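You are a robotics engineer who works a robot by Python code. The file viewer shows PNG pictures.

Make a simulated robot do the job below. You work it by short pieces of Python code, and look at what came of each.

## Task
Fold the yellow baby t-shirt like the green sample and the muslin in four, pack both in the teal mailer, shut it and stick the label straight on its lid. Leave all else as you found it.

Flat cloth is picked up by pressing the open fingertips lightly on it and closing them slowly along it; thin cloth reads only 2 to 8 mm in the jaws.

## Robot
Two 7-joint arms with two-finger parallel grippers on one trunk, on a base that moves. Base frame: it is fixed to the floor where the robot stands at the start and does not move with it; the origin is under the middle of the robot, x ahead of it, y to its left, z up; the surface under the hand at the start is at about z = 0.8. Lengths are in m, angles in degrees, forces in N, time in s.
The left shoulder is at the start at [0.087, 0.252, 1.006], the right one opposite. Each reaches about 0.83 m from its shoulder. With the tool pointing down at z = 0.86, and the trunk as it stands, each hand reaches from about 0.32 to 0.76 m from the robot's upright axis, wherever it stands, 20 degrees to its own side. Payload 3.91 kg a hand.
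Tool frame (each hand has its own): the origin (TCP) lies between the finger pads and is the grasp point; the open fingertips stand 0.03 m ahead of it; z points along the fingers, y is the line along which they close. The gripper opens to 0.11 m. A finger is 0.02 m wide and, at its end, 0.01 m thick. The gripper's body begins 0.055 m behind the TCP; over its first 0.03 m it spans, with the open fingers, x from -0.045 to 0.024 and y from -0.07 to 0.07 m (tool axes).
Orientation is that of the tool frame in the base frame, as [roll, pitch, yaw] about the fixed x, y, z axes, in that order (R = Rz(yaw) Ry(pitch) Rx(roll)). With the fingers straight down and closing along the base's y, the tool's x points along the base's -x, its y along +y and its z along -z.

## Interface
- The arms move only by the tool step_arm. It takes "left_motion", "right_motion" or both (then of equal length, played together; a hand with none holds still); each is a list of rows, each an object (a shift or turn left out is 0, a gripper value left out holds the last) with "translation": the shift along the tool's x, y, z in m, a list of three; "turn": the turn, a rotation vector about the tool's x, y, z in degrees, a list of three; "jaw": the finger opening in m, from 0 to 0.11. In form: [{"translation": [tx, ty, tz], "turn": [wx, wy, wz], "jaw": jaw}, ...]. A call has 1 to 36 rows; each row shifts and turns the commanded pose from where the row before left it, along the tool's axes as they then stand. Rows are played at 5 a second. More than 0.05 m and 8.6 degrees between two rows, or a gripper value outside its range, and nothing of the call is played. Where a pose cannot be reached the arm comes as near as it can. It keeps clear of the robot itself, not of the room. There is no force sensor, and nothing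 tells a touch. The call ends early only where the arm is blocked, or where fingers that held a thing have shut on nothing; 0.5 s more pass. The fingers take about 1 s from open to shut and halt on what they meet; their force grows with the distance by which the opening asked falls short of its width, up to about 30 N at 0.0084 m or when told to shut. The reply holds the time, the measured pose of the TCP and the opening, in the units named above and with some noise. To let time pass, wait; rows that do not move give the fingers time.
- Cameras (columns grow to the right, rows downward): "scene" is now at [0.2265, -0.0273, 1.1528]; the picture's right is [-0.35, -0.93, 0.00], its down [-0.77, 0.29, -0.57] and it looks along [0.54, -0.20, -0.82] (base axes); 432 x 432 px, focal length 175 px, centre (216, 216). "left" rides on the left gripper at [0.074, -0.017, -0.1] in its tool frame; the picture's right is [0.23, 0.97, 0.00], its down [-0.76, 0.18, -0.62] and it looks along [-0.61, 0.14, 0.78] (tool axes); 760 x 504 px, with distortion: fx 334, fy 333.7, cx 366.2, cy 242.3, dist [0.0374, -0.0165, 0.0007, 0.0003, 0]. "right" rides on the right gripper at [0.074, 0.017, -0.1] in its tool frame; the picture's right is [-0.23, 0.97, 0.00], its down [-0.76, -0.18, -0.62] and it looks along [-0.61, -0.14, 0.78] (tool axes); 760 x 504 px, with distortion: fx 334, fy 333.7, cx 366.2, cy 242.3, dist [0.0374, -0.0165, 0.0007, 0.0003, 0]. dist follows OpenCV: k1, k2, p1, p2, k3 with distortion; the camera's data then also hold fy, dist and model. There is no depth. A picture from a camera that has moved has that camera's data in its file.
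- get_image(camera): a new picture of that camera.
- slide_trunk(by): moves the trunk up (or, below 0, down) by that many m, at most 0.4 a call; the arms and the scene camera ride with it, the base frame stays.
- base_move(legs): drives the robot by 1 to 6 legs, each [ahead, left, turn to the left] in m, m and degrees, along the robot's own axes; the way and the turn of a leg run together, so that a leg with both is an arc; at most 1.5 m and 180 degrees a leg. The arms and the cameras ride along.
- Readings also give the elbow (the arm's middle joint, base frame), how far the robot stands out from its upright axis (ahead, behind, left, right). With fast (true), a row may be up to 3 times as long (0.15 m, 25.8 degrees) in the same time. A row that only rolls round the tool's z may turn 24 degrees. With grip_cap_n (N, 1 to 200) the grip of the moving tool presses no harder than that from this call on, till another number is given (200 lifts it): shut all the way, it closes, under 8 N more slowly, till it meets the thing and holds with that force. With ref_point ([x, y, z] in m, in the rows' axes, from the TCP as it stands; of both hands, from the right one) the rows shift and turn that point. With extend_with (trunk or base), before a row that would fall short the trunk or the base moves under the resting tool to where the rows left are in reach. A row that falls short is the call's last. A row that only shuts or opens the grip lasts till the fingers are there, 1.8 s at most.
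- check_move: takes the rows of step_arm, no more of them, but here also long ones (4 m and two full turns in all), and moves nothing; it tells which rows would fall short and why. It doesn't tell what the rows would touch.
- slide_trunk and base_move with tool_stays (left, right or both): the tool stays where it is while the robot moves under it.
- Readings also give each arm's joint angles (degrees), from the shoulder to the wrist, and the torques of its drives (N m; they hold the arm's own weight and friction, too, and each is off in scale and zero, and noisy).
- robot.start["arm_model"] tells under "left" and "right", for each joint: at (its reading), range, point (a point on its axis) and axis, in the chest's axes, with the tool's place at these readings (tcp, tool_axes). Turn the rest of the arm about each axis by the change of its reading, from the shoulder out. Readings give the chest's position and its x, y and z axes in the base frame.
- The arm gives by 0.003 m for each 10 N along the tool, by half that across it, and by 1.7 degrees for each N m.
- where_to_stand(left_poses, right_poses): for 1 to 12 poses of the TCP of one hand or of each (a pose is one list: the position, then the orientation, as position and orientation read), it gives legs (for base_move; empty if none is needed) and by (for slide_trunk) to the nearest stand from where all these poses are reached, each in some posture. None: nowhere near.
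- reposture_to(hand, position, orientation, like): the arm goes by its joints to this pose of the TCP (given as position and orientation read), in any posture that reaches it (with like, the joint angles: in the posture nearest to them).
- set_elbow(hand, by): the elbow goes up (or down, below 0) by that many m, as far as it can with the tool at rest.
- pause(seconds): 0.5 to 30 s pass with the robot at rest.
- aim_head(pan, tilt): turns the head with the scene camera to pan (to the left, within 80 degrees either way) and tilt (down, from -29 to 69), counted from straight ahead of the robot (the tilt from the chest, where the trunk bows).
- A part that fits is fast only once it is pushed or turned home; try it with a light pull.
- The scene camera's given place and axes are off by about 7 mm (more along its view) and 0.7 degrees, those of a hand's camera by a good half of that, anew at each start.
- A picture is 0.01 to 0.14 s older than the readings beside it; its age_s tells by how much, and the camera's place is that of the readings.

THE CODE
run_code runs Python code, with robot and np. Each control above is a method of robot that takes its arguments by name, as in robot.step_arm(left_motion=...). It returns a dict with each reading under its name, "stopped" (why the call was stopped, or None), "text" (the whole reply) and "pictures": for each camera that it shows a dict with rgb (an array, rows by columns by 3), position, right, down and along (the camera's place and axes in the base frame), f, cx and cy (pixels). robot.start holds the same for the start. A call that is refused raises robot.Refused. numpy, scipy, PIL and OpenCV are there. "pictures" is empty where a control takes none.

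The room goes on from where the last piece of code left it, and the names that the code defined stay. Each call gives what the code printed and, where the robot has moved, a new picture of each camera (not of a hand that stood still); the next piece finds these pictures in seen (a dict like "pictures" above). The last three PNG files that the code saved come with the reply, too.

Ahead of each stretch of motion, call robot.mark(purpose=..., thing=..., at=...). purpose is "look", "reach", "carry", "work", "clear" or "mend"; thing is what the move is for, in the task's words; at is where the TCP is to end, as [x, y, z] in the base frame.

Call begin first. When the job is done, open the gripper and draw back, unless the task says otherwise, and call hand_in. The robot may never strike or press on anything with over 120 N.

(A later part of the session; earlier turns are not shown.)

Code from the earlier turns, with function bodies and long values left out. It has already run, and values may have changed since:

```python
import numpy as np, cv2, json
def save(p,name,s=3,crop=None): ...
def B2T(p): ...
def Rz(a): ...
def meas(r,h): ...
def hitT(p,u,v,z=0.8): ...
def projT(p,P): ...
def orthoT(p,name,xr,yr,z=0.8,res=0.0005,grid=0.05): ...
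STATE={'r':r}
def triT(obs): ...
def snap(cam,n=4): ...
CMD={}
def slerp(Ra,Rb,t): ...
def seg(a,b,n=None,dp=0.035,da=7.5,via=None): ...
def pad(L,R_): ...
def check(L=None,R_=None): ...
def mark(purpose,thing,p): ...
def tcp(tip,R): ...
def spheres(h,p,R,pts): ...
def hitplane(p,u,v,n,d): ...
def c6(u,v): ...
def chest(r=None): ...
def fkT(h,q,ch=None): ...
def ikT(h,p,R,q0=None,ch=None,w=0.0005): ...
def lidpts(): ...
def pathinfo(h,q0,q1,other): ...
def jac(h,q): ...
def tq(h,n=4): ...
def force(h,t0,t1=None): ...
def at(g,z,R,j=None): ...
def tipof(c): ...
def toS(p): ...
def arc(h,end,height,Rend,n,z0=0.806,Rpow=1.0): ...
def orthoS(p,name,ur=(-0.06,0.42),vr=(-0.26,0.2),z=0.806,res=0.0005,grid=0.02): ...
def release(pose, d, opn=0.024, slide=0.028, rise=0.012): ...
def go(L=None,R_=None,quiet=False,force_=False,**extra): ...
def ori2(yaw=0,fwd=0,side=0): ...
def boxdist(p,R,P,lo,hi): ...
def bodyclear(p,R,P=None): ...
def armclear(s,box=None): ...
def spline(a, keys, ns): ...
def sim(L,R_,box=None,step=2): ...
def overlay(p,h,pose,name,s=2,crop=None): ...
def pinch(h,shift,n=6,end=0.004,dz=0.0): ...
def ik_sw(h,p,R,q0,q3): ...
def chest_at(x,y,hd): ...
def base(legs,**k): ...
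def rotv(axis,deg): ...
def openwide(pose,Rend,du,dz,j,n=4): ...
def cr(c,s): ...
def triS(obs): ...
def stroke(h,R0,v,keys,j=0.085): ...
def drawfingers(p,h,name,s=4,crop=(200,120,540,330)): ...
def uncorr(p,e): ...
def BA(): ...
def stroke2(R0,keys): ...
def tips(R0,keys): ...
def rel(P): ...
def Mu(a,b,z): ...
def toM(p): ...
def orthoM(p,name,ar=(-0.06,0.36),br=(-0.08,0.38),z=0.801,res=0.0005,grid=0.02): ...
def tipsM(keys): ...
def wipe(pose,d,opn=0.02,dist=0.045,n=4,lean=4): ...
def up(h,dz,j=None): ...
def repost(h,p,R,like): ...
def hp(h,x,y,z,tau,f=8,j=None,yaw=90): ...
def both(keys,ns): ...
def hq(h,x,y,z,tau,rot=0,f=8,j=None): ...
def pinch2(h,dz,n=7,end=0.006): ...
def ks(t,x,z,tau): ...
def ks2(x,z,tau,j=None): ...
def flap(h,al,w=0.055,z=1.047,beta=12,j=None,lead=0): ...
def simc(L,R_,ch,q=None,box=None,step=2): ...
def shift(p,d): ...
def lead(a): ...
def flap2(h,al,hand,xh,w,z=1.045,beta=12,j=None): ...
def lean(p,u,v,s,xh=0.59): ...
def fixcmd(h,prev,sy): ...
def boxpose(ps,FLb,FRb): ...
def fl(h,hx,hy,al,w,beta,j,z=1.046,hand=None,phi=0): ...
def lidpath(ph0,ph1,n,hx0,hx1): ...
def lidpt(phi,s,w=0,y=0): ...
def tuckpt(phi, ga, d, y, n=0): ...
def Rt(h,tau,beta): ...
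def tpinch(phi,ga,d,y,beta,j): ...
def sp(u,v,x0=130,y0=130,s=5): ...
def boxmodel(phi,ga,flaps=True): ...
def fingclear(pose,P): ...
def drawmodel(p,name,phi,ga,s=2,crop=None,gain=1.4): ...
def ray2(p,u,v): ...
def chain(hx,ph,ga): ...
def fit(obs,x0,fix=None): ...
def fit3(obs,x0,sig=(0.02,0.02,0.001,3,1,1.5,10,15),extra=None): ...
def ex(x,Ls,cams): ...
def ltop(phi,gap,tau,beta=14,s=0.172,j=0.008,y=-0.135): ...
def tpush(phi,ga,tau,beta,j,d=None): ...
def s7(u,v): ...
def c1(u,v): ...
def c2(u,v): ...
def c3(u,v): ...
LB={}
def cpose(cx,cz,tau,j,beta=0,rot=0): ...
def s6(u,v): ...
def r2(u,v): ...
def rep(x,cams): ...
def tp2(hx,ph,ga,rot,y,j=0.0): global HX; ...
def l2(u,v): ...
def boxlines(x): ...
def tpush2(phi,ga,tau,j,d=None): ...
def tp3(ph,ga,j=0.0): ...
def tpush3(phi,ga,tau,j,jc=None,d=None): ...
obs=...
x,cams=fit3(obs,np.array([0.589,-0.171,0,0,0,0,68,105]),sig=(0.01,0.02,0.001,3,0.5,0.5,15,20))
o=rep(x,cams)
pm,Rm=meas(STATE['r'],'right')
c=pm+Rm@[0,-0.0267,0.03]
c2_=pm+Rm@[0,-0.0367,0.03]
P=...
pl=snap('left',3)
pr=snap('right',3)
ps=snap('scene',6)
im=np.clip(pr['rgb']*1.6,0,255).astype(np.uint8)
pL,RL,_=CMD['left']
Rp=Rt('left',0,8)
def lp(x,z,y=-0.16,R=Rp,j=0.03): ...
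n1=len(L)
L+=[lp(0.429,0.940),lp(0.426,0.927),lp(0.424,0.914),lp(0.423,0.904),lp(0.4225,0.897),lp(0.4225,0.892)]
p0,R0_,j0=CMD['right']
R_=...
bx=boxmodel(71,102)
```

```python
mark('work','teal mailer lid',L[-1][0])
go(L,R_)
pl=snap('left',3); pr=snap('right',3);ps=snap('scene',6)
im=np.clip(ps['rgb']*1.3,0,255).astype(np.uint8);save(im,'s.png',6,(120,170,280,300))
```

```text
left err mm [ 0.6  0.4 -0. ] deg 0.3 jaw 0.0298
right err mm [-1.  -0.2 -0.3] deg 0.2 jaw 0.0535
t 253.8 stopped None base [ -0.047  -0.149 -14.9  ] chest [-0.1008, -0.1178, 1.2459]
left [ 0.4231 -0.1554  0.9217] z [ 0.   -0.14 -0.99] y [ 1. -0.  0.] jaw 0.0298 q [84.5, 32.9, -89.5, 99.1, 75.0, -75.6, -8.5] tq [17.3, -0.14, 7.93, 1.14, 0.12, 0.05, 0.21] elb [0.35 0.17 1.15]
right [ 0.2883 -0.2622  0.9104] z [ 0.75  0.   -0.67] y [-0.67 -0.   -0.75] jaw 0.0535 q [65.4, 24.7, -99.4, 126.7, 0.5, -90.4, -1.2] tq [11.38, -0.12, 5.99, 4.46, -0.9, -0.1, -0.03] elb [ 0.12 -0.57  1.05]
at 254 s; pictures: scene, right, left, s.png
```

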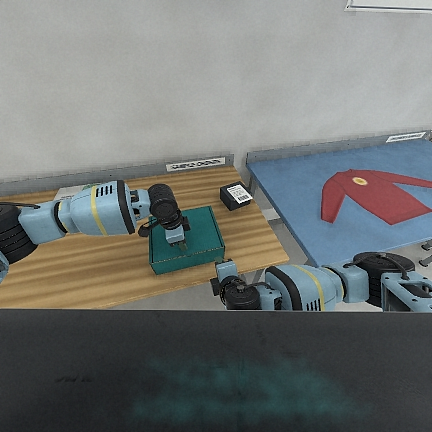

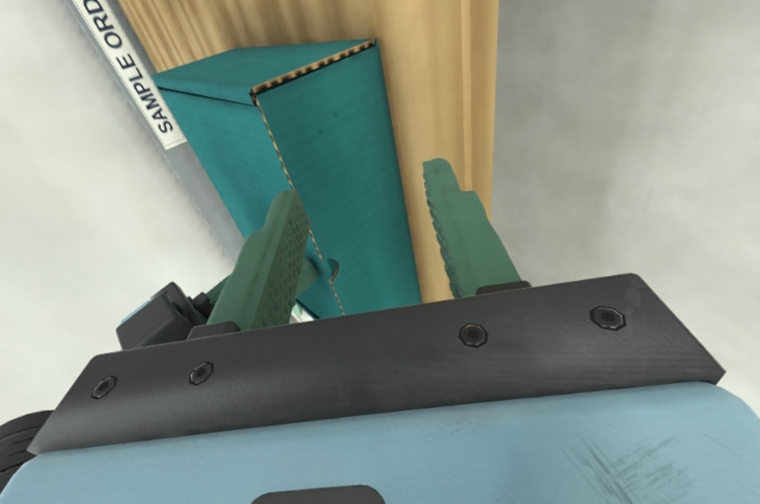

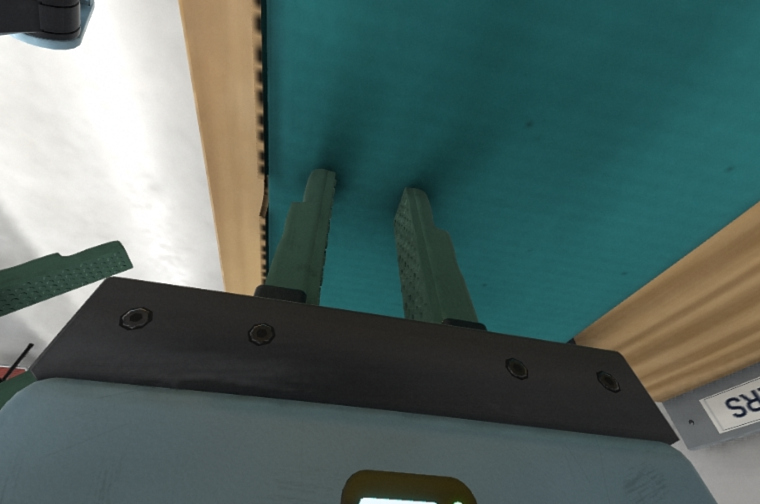

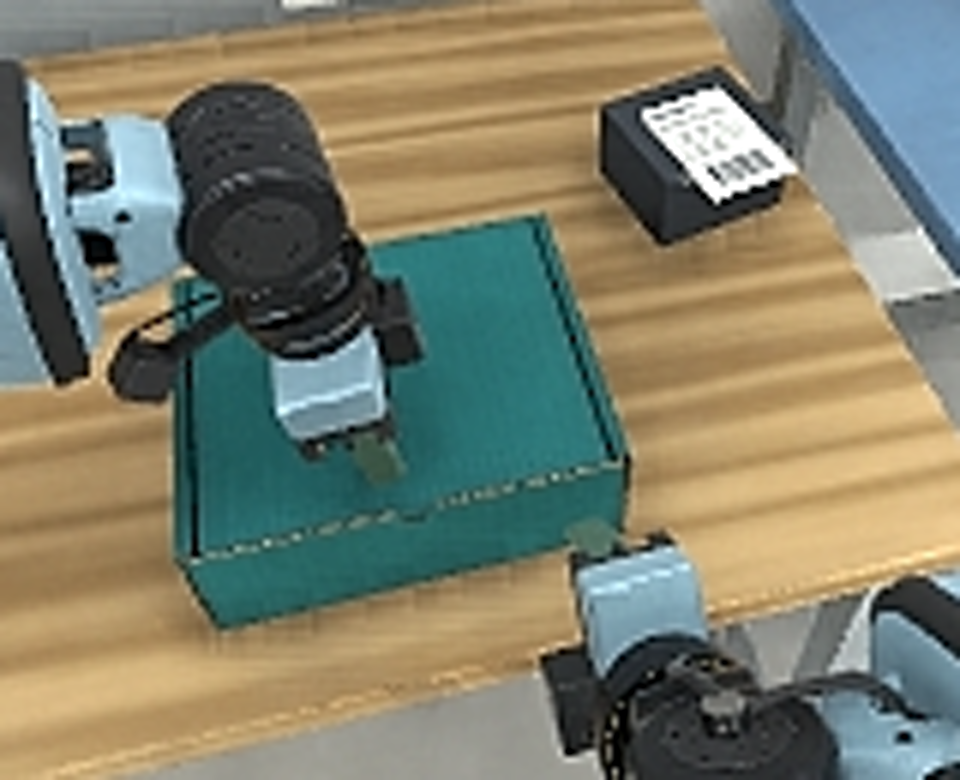

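```python
T0={h:np.array(STATE['r'][h+'_joint torques']) for h in ('left','right')}
save(pr,'l.png',5,(140,30,400,200))
go([up('left',-0.002),up('left',-0.004)],None)
print(force('left',T0['left']))
pr=snap('right',3);save(pr,'r.png',5,(140,30,400,200))
```

```text
left err mm [0.6 0.4 2.9] deg 0.4 jaw 0.0295
t 254.4 stopped None base [ -0.047  -0.149 -14.9  ] chest [-0.1013, -0.1175, 1.246]
left [ 0.4231 -0.1554  0.9206] z [ 0.01 -0.14 -0.99] y [ 1.   -0.    0.01] jaw 0.0295 q [84.3, 32.9, -89.5, 99.0, 74.7, -75.4, -8.5] tq [14.51, -0.3, 6.29, 0.42, 0.02, 0.26, 0.22] elb [0.35 0.17 1.15]
right [ 0.2881 -0.2621  0.9108] z [ 0.75  0.   -0.67] y [-0.67 -0.   -0.75] jaw 0.0535 q [65.4, 24.7, -99.4, 126.6, 0.5, -90.4, -1.3] tq [11.1, -1.04, 5.91, 4.05, -0.79, 0.06, -0.01] elb [ 0.12 -0.57  1.05]
5.7
at 254 s; pictures: scene, l.png, r.png
```

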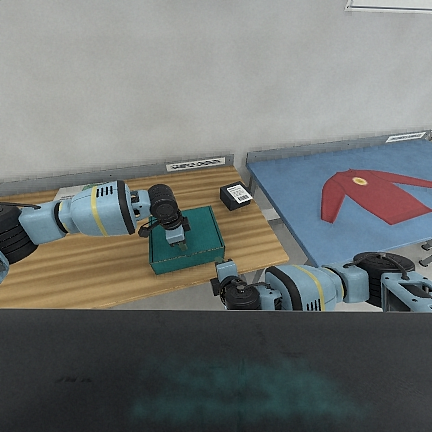

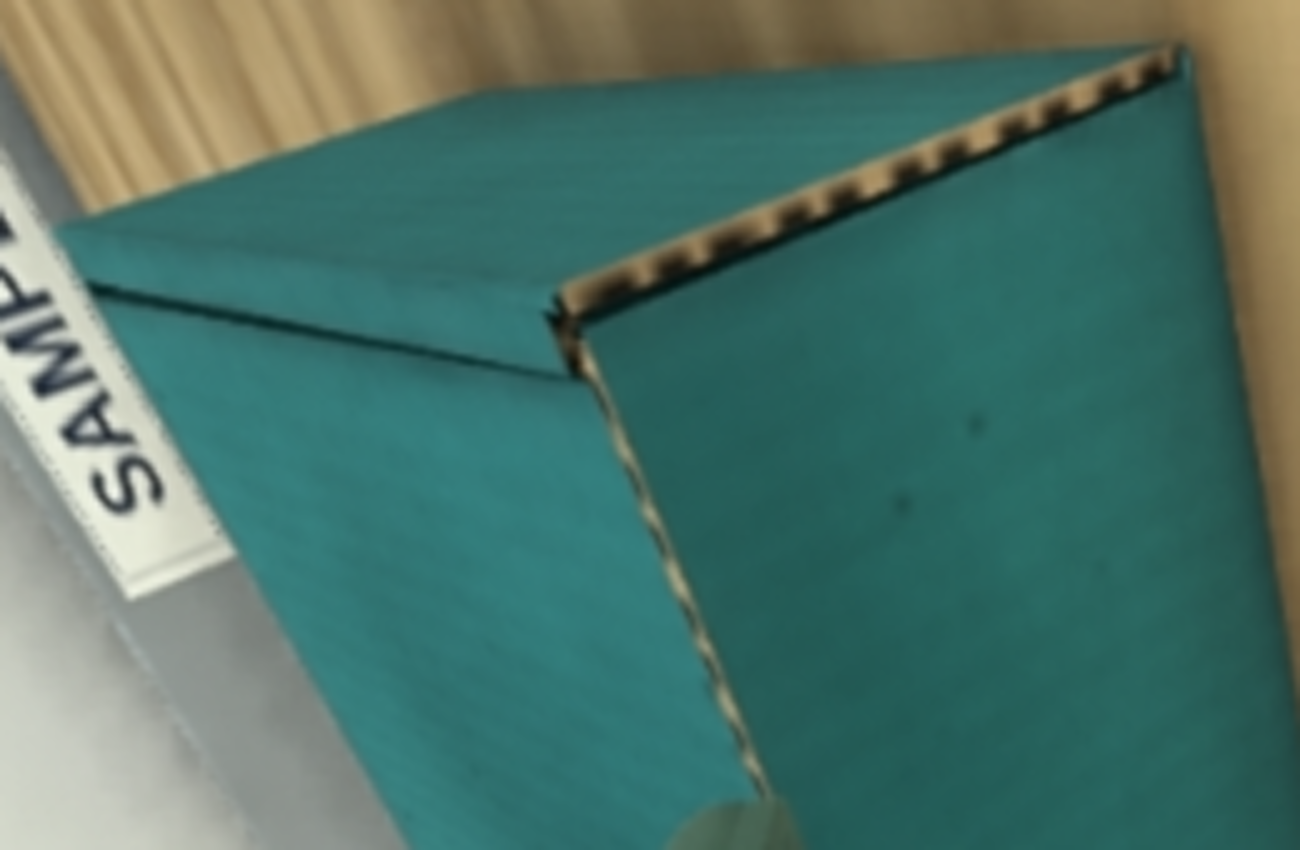

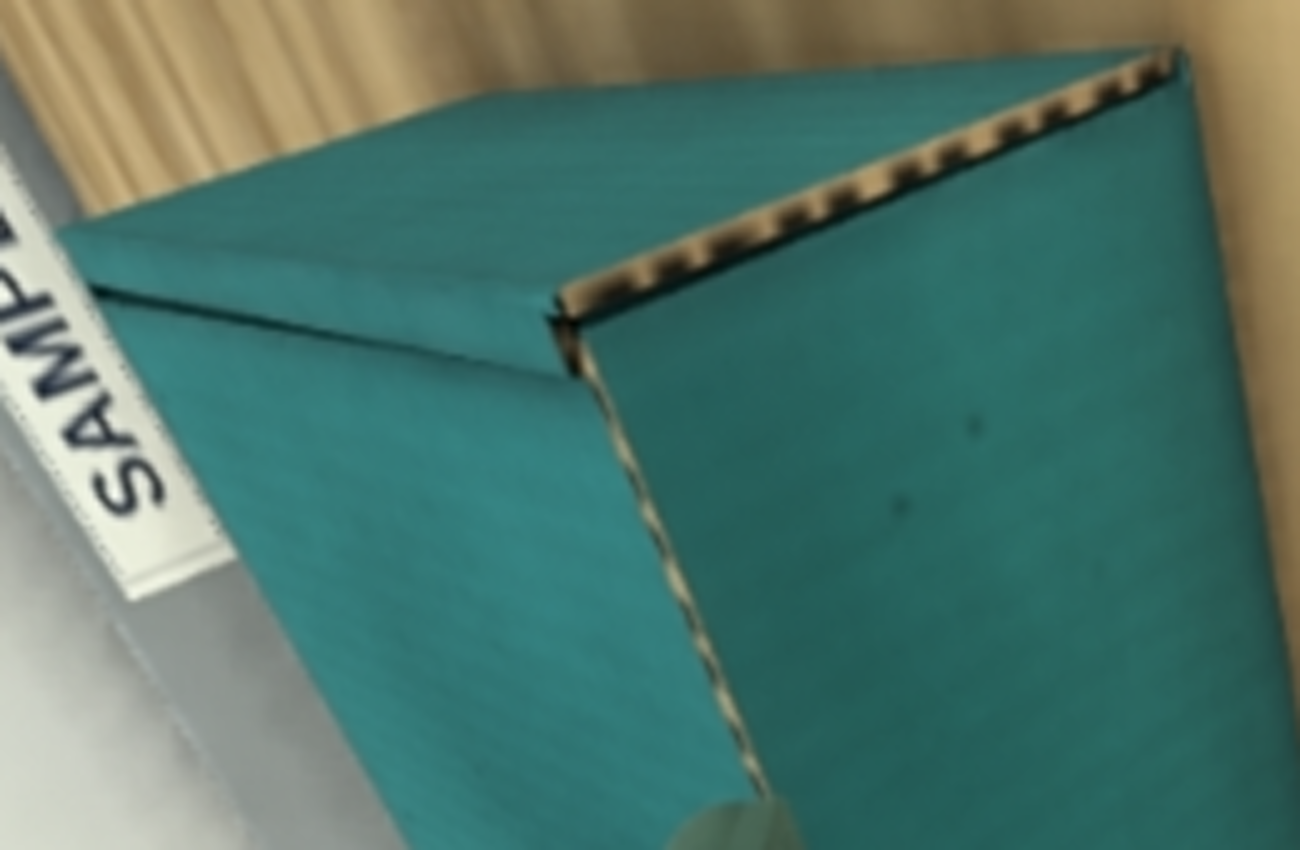

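```python
for n,uv in (('nearL',(717,204)),('nearR',(798,174)),('farL',(640,107)),('farR',(716,84))): print(n,hitT(*s6(*uv),0.875).round(4),LB[n])
LA=11.5;ld=np.array([np.cos(np.radians(LA)),np.sin(np.radians(LA)),0]);LN=(LB['nearL']+LB['nearR'])/2
def lpose(s,dz,tau,j,rot=LA,lat=0):
    R=Rz(rot)@Rt('right',tau,0);return (tcp(LN+ld*s+[0,0,dz]+lat*np.array([-ld[1],ld[0],0]),R),R,j)
pre=lpose(-0.028,0.003,84,0.026)
Rm_=slerp(CMD['right'][1],pre[1],0.45);mid=(tcp([0.395,-0.415,0.895],Rm_),Rm_,0.04)
R_=spline(CMD['right'],[mid,pre],[5,7])
lh=lp(0.50,0.965,-0.125,Rt('left',0,12),0.03)
L=spline(CMD['left'],[up('left',0.022),lh],[2,4])
L,R_=pad(L,R_)
HX,HZ=0.592,0.890;YC=-0.171;bx=boxmodel(90,90)
D=np.array([LN+ld*a+b*np.array([-ld[1],ld[0],0])+[0,0,z-0.8765] for a in np.arange(0.024,0.13,0.01) for b in np.arange(-0.06,0.061,0.01) for z in (0.81,0.84,0.875)])
bx=(np.r_[bx[0],D],np.zeros(len(bx[0])+len(D)))
sim(L,R_,box=bx,step=2);print([fingclear(p,bx[0]) for p in R_]);print([round(float((p[0]+p[1]@[0,0.07,-0.055])[2]),3) for p in R_]);check(L,R_)
```

```text
nearL [ 0.5875 -0.4297  0.875 ] [ 0.5877 -0.429   0.8764]
nearR [ 0.6039 -0.5016  0.875 ] [ 0.602  -0.5017  0.8763]
farL [ 0.7116 -0.4074  0.875 ] [ 0.698  -0.406   0.8771]
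farR [ 0.7257 -0.4785  0.875 ] [ 0.7133 -0.4795  0.8769]
0  | l [ 85  33 -89 100  76 -76  -8] e0.000 body 0.089 arm 0.107(13) | r [  67   32 -100  127   -2  -83   -1] e0.000 body 0.128 arm 0.166(12) | LR 0.107 (4, 4)
2  | l [ 87  34 -87  99  78 -77 -10] e0.000 body 0.112 arm 0.129(13) | r [  69   43 -101  125   -9  -67    0] e0.000 body 0.110 arm 0.155(12) | LR 0.172 (4, 4)
4  | l [ 89  37 -84  94  83 -78 -19] e0.000 body 0.139 arm 0.153(13) | r [ 69  49 -99 117 -18 -52   5] e0.000 body 0.111 arm 0.158(12) | LR 0.255 (4, 4)
6  | l [ 90  37 -83  90  85 -79 -24] e0.000 body 0.153 arm 0.168(13) | r [ 67  49 -96 106 -28 -40  13] e0.000 body 0.120 arm 0.159(12) | LR 0.303 (4, 4)
8  | l [ 90  37 -83  90  85 -79 -24] e0.000 body 0.153 arm 0.168(13) | r [ 64  44 -90  93 -43 -31  24] e0.000 body 0.133 arm 0.157(12) | LR 0.312 (0, 4)
10  | l [ 90  37 -83  90  85 -79 -24] e0.000 body 0.153 arm 0.168(13) | r [ 64  36 -87  76 -67 -26  46] e0.000 body 0.142 arm 0.160(12) | LR 0.313 (0, 4)
11  | l [ 90  37 -83  90  85 -79 -24] e0.000 body 0.153 arm 0.168(13) | r [ 66  31 -91  65 -81 -27  63] e0.000 body 0.137 arm 0.164(12) | LR 0.314 (0, 4)
[0.0429, 0.0393, 0.0577, 0.0832, 0.1057, 0.1242, 0.1376, 0.1471, 0.1272, 0.1034, 0.0786, 0.0536]
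[0.891, 0.886, 0.881, 0.875, 0.869, 0.863, 0.856, 0.849, 0.842, 0.834, 0.826, 0.819]
CHECK: every row is in reach
at 254 s; pictures: scene
```

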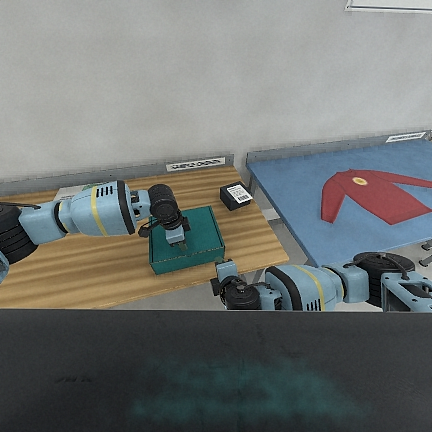

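```python
q=np.array(STATE['r']['right_joint angles'])
for p in R_:
    q=ikT('right',p[0],p[1],q0=q,w=0.002)[0]
s=spheres('right',*fkT('right',q));print([(c.round(2),round(c[2]-r,3)) for c,r in list(zip(*s))[12:]])
assert min(c[2]-r for c,r in list(zip(*s))[12:])>0.82
mark('reach','label',pre[0])
go(L,R_)
pl=snap('left',3); pr=snap('right',4);ps=snap('scene',6)
im=np.clip(ps['rgb']*1.3,0,255).astype(np.uint8);save(im,'s.png',6,(130,160,290,290))
save(pr,'r.png',3,(230,0,530,330))
```

```text
[(array([ 0.41, -0.5 ,  0.9 ]), np.float64(0.856)), (array([ 0.44, -0.58,  0.88]), np.float64(0.845)), (array([ 0.41, -0.56,  0.88]), np.float64(0.855)), (array([ 0.35, -0.51,  0.9 ]), np.float64(0.852)), (array([ 0.31, -0.54,  0.93]), np.float64(0.886)), (array([ 0.27, -0.55,  0.95]), np.float64(0.891)), (array([ 0.23, -0.57,  0.97]), np.float64(0.912)), (array([ 0.19, -0.59,  1.  ]), np.float64(0.943)), (array([ 0.15, -0.61,  1.02]), np.float64(0.967)), (array([ 0.1 , -0.6 ,  1.06]), np.float64(1.0)), (array([ 0.05, -0.55,  1.11]), np.float64(1.045)), (array([ 0.  , -0.5 ,  1.15]), np.float64(1.091))]
left err mm [ 0.5  0.7 -0.4] deg 0.4 jaw 0.0298
right err mm [ 0.1 -0.2 -0.1] deg 0.3 jaw 0.0264
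t 257.2 stopped None base [ -0.047  -0.149 -14.9  ] chest [-0.0999, -0.1183, 1.2457]
left [ 0.5005 -0.118   0.9939] z [ 0.   -0.21 -0.98] y [ 1.   -0.    0.01] jaw 0.0298 q [89.7, 37.6, -82.3, 90.3, 84.7, -79.0, -23.8] tq [19.02, -0.17, 9.18, 0.36, 0.24, 0.33, 0.14] elb [0.35 0.19 1.18]
right [ 0.5383 -0.477   0.8824] z [ 0.97  0.2  -0.11] y [-0.11 -0.02 -0.99] jaw 0.0264 q [61.0, 31.1, -80.8, 65.7, -85.5, -22.1, 60.6] tq [16.62, 3.31, 6.86, 2.88, -0.21, -0.85, -0.05] elb [ 0.09 -0.6   1.05]
at 257 s; pictures: scene, right, left, s.png, r.png
```

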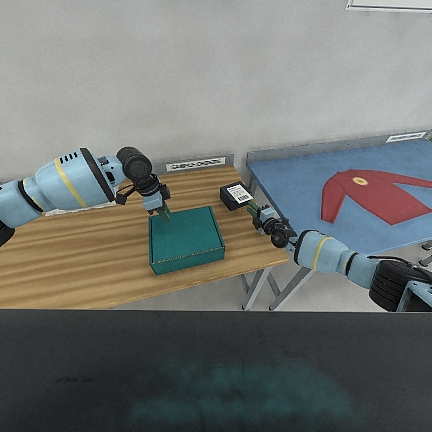

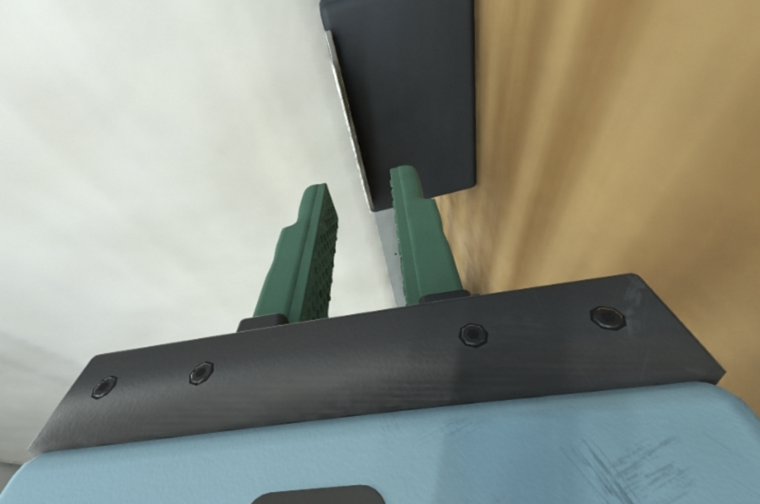

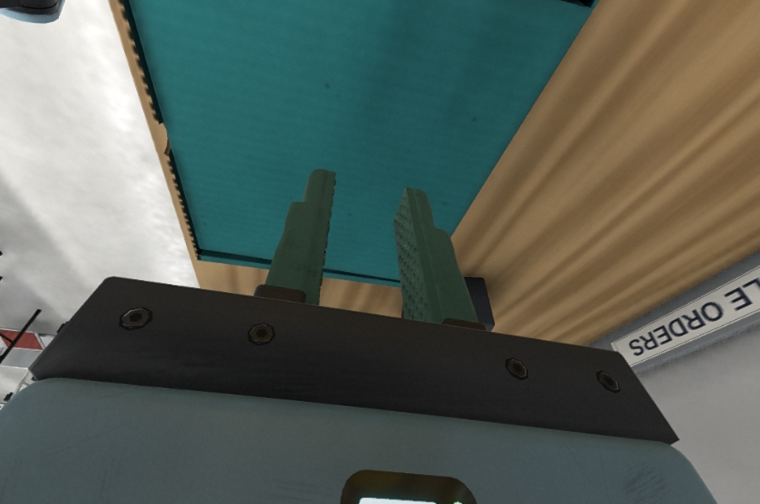

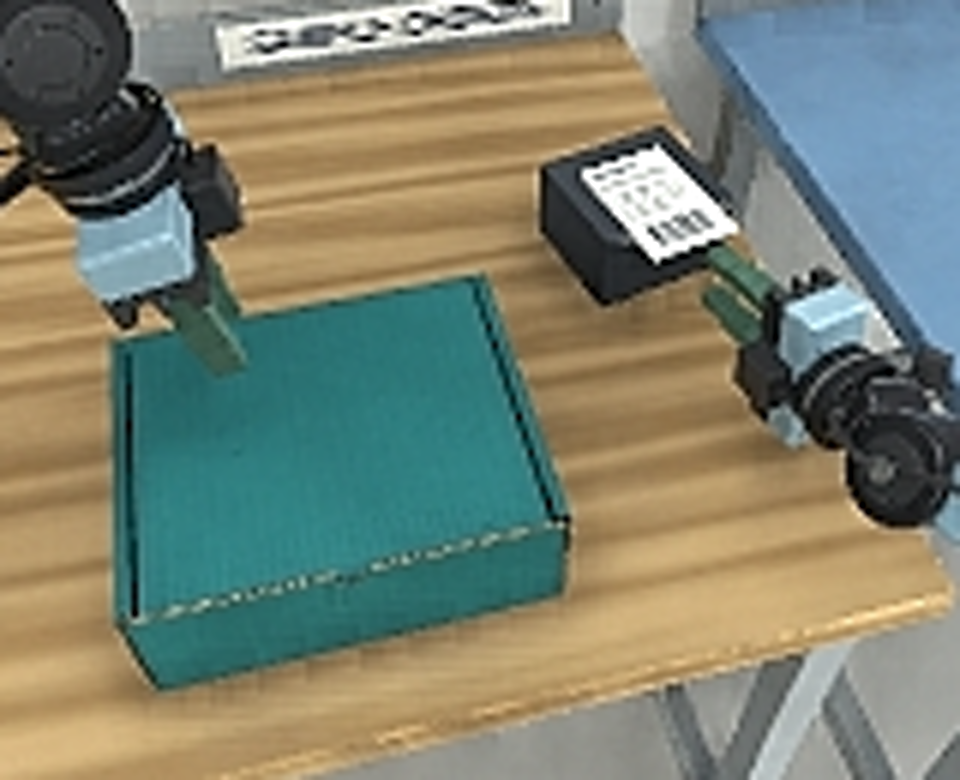

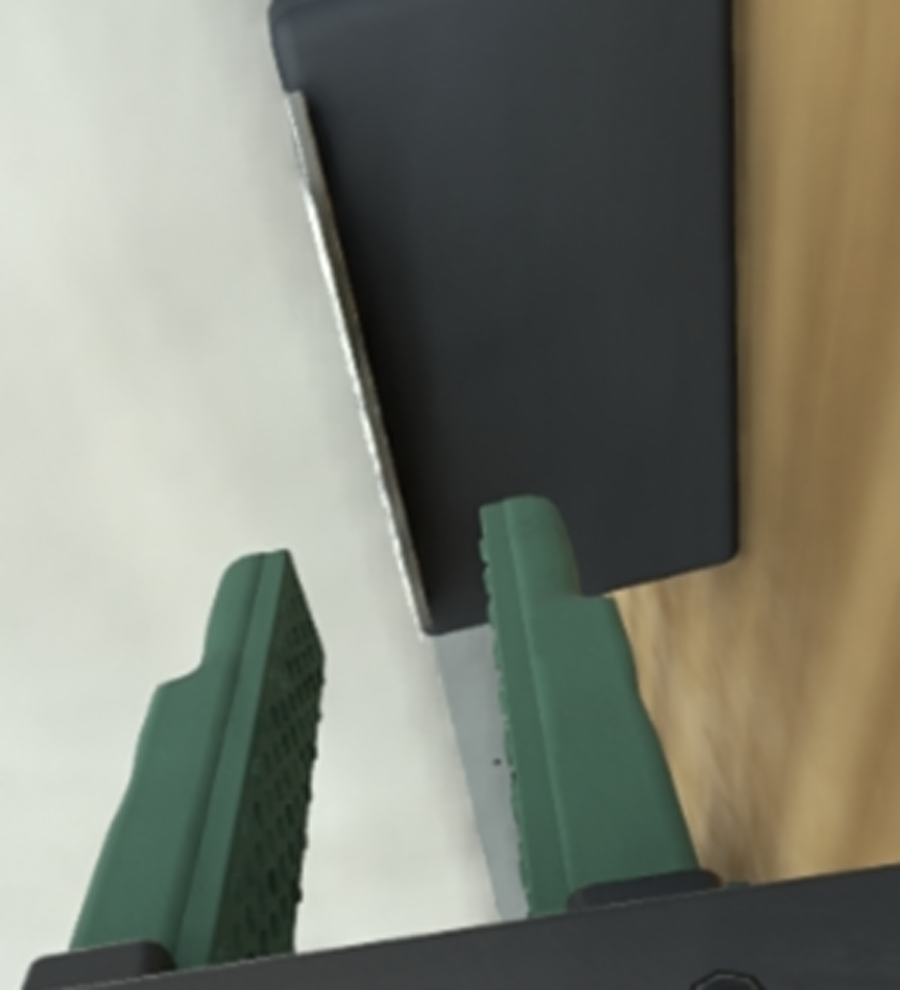

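```python
def r3(u,v): return (pr,230+(u+.5)/3-.5,(v+.5)/3-.5)
def s6b(u,v): return (ps,130+(u+.5)/6-.5,160+(v+.5)/6-.5)
print('cam',B2T(np.array(pr['position'])))
print('nearR',triT([r3(306,190),s6b(738,232)]),'nearL',triT([r3(422,636),s6b(657,263)]),'botNL',triT([r3(737,556),s6b(604,305)]))
for uv in ((306,190),(360,400),(422,636)): print(hitplane(*r3(*uv),ld,LN@ld).round(4))
for uv in ((732,10),(737,300),(737,550)): print('foot',hitplane(*r3(*uv),ld,LB['botNL']@ld).round(4))
print('proj',[(n,((projT(pr,LB[n])[0]-[230,0]+.5)*3-.5).round()) for n in ('nearL','nearR','topNL','botNL','blade')])
print(tipof(CMD['right']))
orthoT(pl,'l.png',(0.36,0.62),(-0.32,-0.03),z=0.890,res=0.0004,grid=0.02)
orthoT(ps,'s.png',(0.36,0.62),(-0.32,-0.03),z=0.890,res=0.0004,grid=0.02)
```

```text
cam [ 0.45811144 -0.56597302  0.87398575]
nearR (array([ 0.6099, -0.5069,  0.8751]), array([0.0042, 0.0042])) nearL (array([ 0.593 , -0.4332,  0.8754]), array([0.0041, 0.0041])) botNL (array([ 0.6237, -0.4055,  0.8046]), array([0.0024, 0.0024]))
[ 0.6044 -0.5123  0.8778]
[ 0.5986 -0.4836  0.878 ]
[ 0.5898 -0.4403  0.8781]
foot [ 0.6366 -0.5084  0.8079]
foot [ 0.6279 -0.4658  0.8081]
foot [ 0.6177 -0.4153  0.8094]
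proj [('nearL', array([444., 683.])), ('nearR', array([338., 272.])), ('topNL', array([447., 674.])), ('botNL', array([754., 599.])), ('blade', array([449., 660.]))]
[ 0.56741211 -0.4709323   0.87935   ]
at 257 s; pictures: l.png, s.png
```

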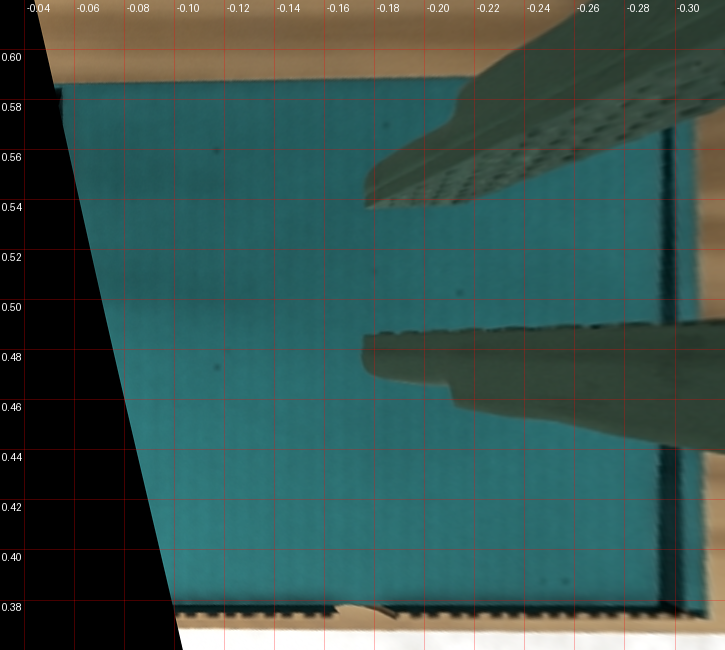

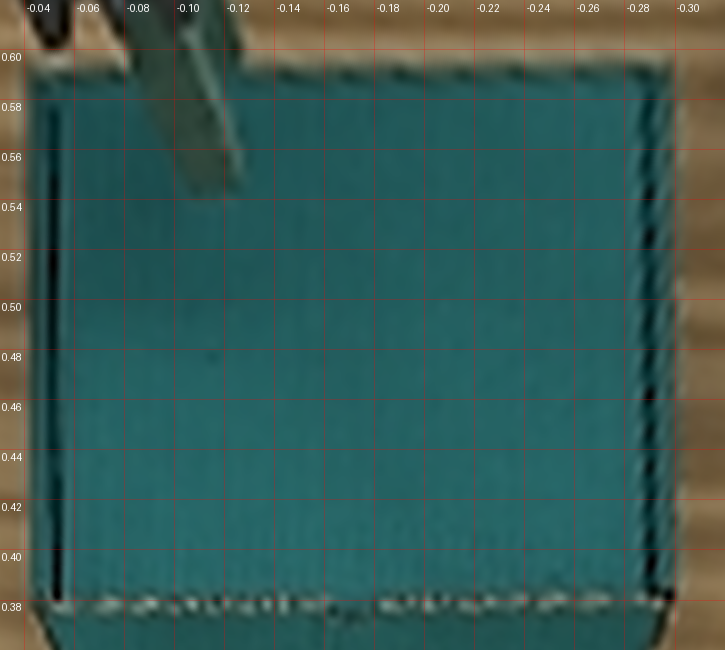

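```python
g=lpose(0.020,0.0008,85,0.014,lat=-0.009)
R_=seg(CMD['right'],lpose(0.006,0.001,85,0.02,lat=-0.008),2)+[g,(g[0],g[1],0.006),(g[0],g[1],0.0)]
mark('reach','label',g[0])
go(None,R_)
pr=snap('right',4);ps=snap('scene',6)
im=np.clip(ps['rgb']*1.1,0,255).astype(np.uint8);save(im,'s.png',10,(210,170,290,240))
save(pr,'r.png',3,(230,0,530,330))
```

```text
right err mm [ 0.3 -0.4  2.2] deg 0.6 jaw 0.0002
t 259.0 stopped None base [ -0.047  -0.149 -14.9  ] chest [-0.1003, -0.1181, 1.2457]
left [ 0.5    -0.118   0.9936] z [ 0.   -0.21 -0.98] y [ 1.   -0.    0.01] jaw 0.0298 q [89.7, 37.5, -82.4, 90.2, 84.7, -79.0, -23.8] tq [19.22, 0.0, 9.16, 0.5, 0.19, 0.25, 0.16] elb [0.35 0.19 1.18]
right [ 0.5872 -0.4766  0.882 ] z [ 0.98  0.19 -0.08] y [-0.08 -0.01 -1.  ] jaw 0.0002 q [67.1, 20.9, -88.0, 46.5, -99.6, -25.3, 83.3] tq [16.25, 2.02, 4.38, 1.25, -0.16, -0.21, -0.18] elb [ 0.14 -0.55  1.06]
at 259 s; pictures: scene, right, s.png, r.png
```

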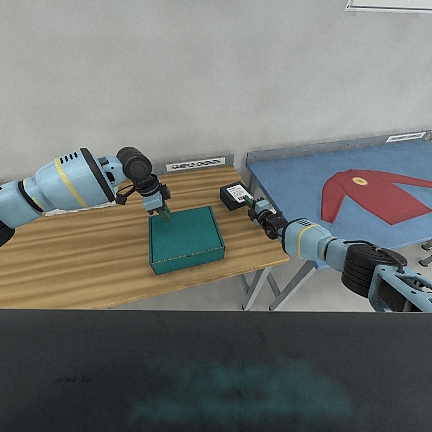

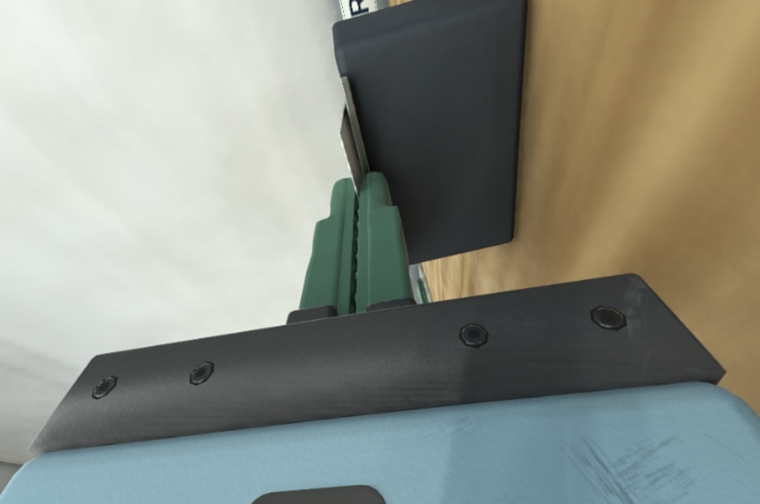

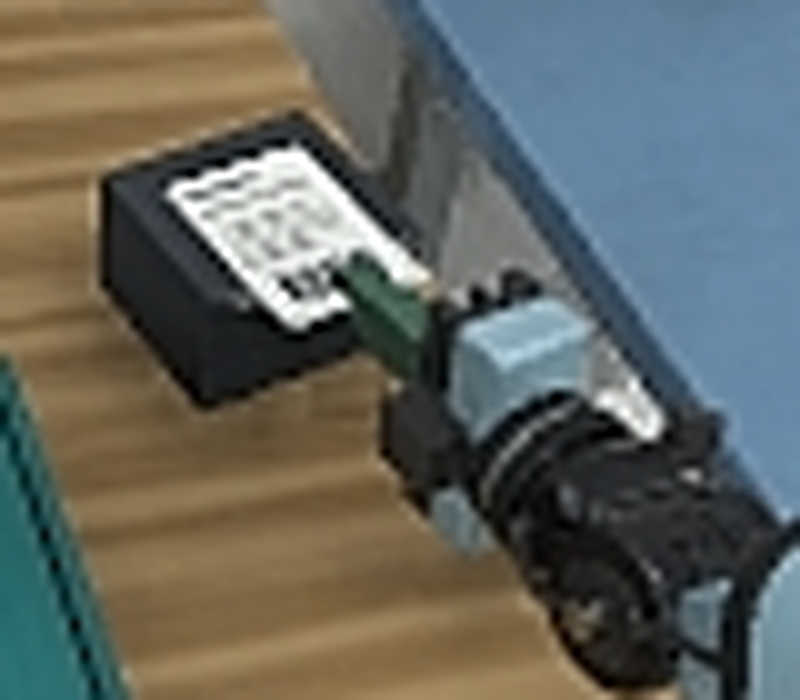

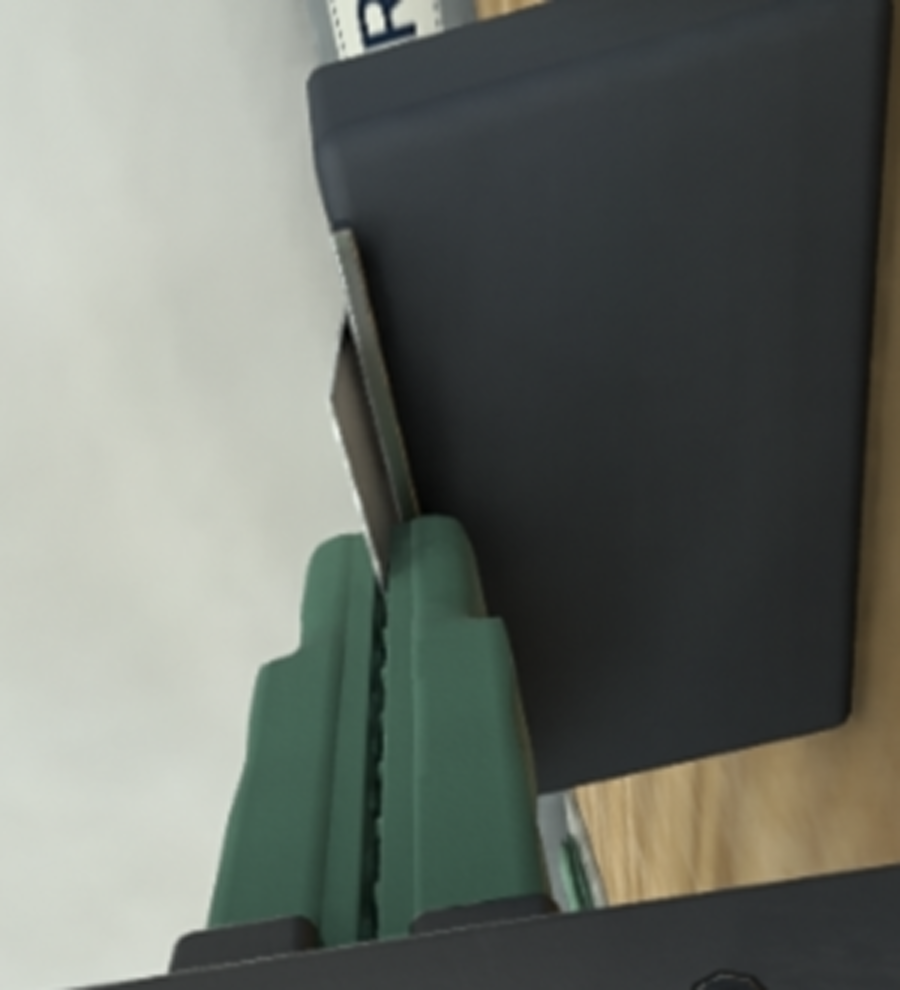

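```python
R_=[lpose(0.018,0.005,85,0.0,lat=-0.009),lpose(0.012,0.012,85,0.0,lat=-0.009),lpose(0.003,0.020,85,0.0,lat=-0.009),lpose(-0.008,0.028,85,0.0,lat=-0.009)]
mark('carry','label',R_[-1][0])
go(None,R_)
pr=snap('right',4);ps=snap('scene',6)
im=np.clip(ps['rgb']*1.1,0,255).astype(np.uint8);save(im,'s.png',10,(210,170,290,240))
save(pr,'r.png',3,(230,0,530,330))
```

```text
right err mm [-0.9 -0.7  0.4] deg 0.2 jaw 0.0002
t 260.1 stopped None base [ -0.047  -0.149 -14.9  ] chest [-0.1004, -0.1184, 1.2457]
left [ 0.5    -0.1182  0.9941] z [ 0.   -0.21 -0.98] y [ 1.   -0.    0.01] jaw 0.0298 q [89.7, 37.6, -82.3, 90.3, 84.7, -79.0, -23.8] tq [19.08, 0.3, 9.12, 0.46, 0.15, 0.24, 0.19] elb [0.35 0.19 1.18]
right [ 0.5586 -0.4825  0.9074] z [ 0.98  0.2  -0.09] y [-0.09 -0.02 -1.  ] jaw 0.0002 q [63.3, 30.1, -79.3, 63.8, -87.8, -19.9, 63.5] tq [18.17, 2.16, 6.34, 2.28, -0.29, -0.96, 0.0] elb [ 0.1  -0.6   1.06]
at 260 s; pictures: scene, right, s.png, r.png
```

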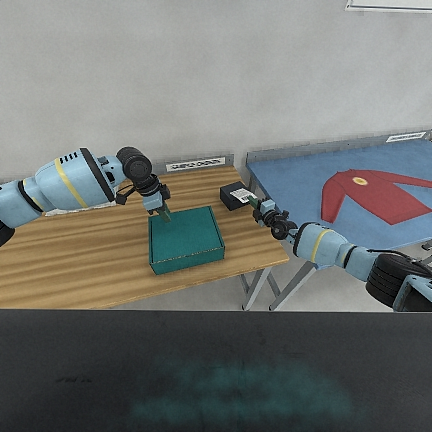

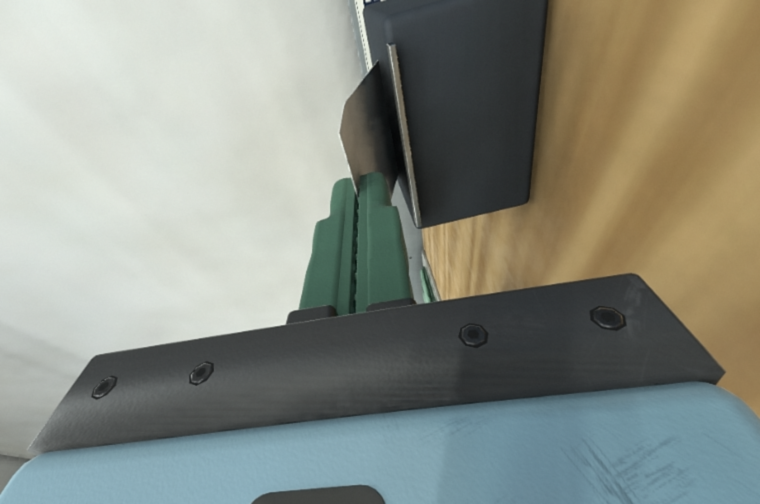

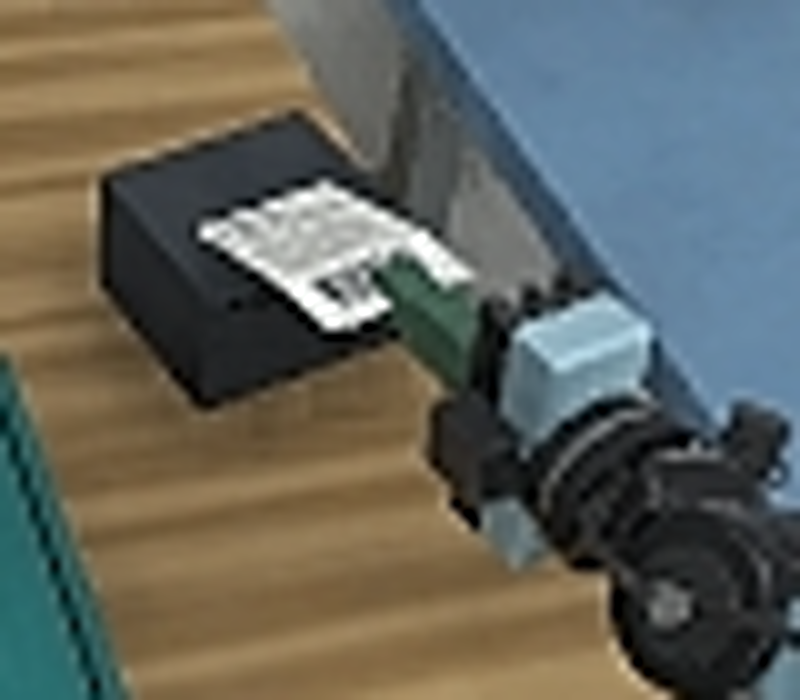

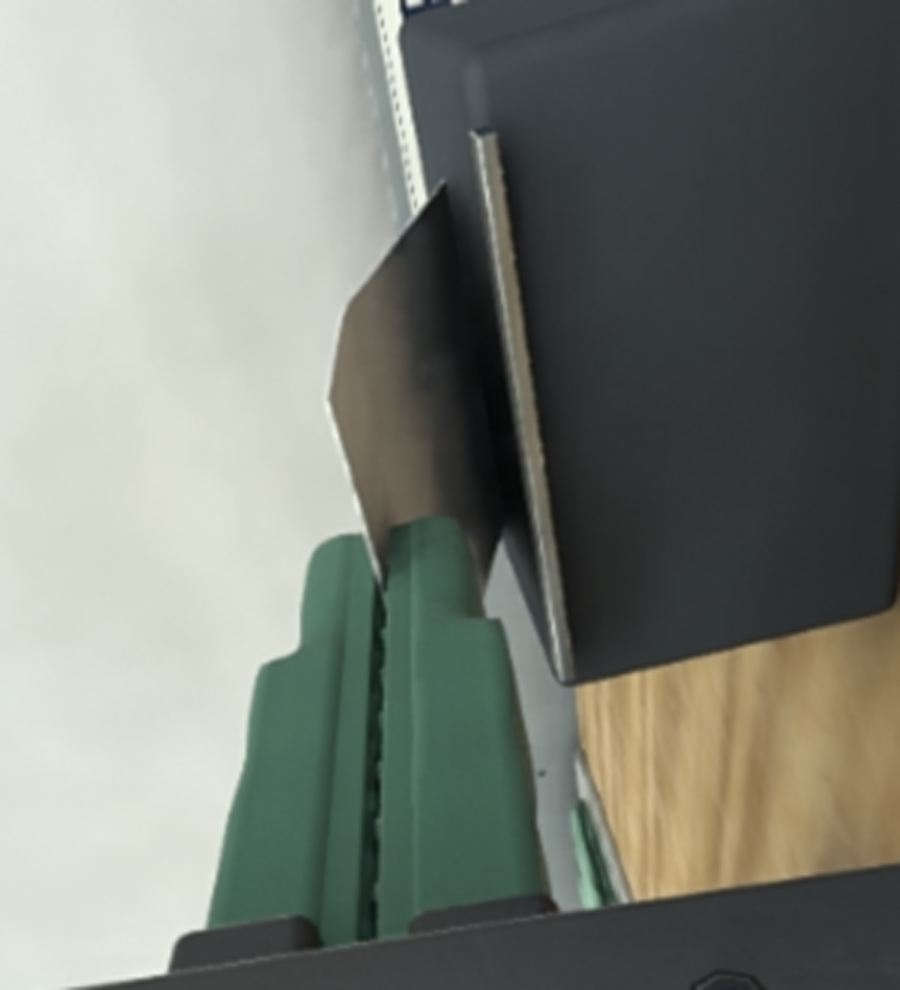

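```python
def rp(x,y,z,tau,rot=0,j=0.0):
    R=Rz(rot)@Rt('right',tau,0);return (tcp([x,y,z],R),R,j)
R_=spline(CMD['right'],[rp(0.545,-0.462,0.955,86,9),rp(0.495,-0.385,0.985,88,4)],[3,4])
Rl=Rt('left',0,18)
L=seg(CMD['left'],lp(0.535,1.005,-0.085,Rl,0.05),7)
sim(L,R_,box=bx,step=3)
mark('carry','label',R_[-1][0])
go(L,R_)
pl=snap('left',3);pr=snap('right',4);ps=snap('scene',6)
im=np.clip(ps['rgb']*1.1,0,255).astype(np.uint8);save(im,'s.png',10,(200,170,290,250))
save(pr,'r.png',3,(230,0,530,330))
```

```text
0  | l [ 90  38 -82  90  86 -79 -25] e0.000 body 0.158 arm 0.173(13) | r [ 63  34 -80  72 -74 -21  49] e0.000 body 0.134 arm 0.167(13) | LR 0.319 (0, 4)
3  | l [ 90  41 -80  88  89 -79 -29] e0.000 body 0.172 arm 0.190(13) | r [ 67  41 -87  92 -49 -35  27] e0.000 body 0.117 arm 0.151(12) | LR 0.316 (0, 0)
6  | l [ 91  43 -78  86  91 -79 -34] e0.000 body 0.188 arm 0.208(13) | r [ 66  37 -88 104 -41 -51  14] e0.000 body 0.054 arm 0.106(12) | LR 0.273 (0, 0)
left err mm [ 0.6  0.1 -0.5] deg 0.3 jaw 0.0499
right err mm [-0.8 -0.3 -0.1] deg 0.2 jaw 0.0002
t 262.0 stopped None base [ -0.047  -0.149 -14.9  ] chest [-0.1002, -0.1181, 1.2461]
left [ 0.5356 -0.0756  1.033 ] z [ 0.   -0.31 -0.95] y [ 1. -0.  0.] jaw 0.0499 q [91.6, 43.3, -78.9, 86.2, 91.9, -78.4, -34.0] tq [19.67, 0.61, 9.3, 0.58, 0.17, 0.32, 0.21] elb [0.34 0.22 1.2 ]
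right [ 0.4643 -0.3874  0.9859] z [ 1.    0.07 -0.04] y [-0.04 -0.   -1.  ] jaw 0.0002 q [61.4, 37.2, -82.7, 103.8, -41.2, -48.7, 10.8] tq [14.33, 2.4, 7.73, 3.55, -0.91, -0.13, 0.0] elb [ 0.07 -0.62  1.06]
at 262 s; pictures: scene, right, left, s.png, r.png
```

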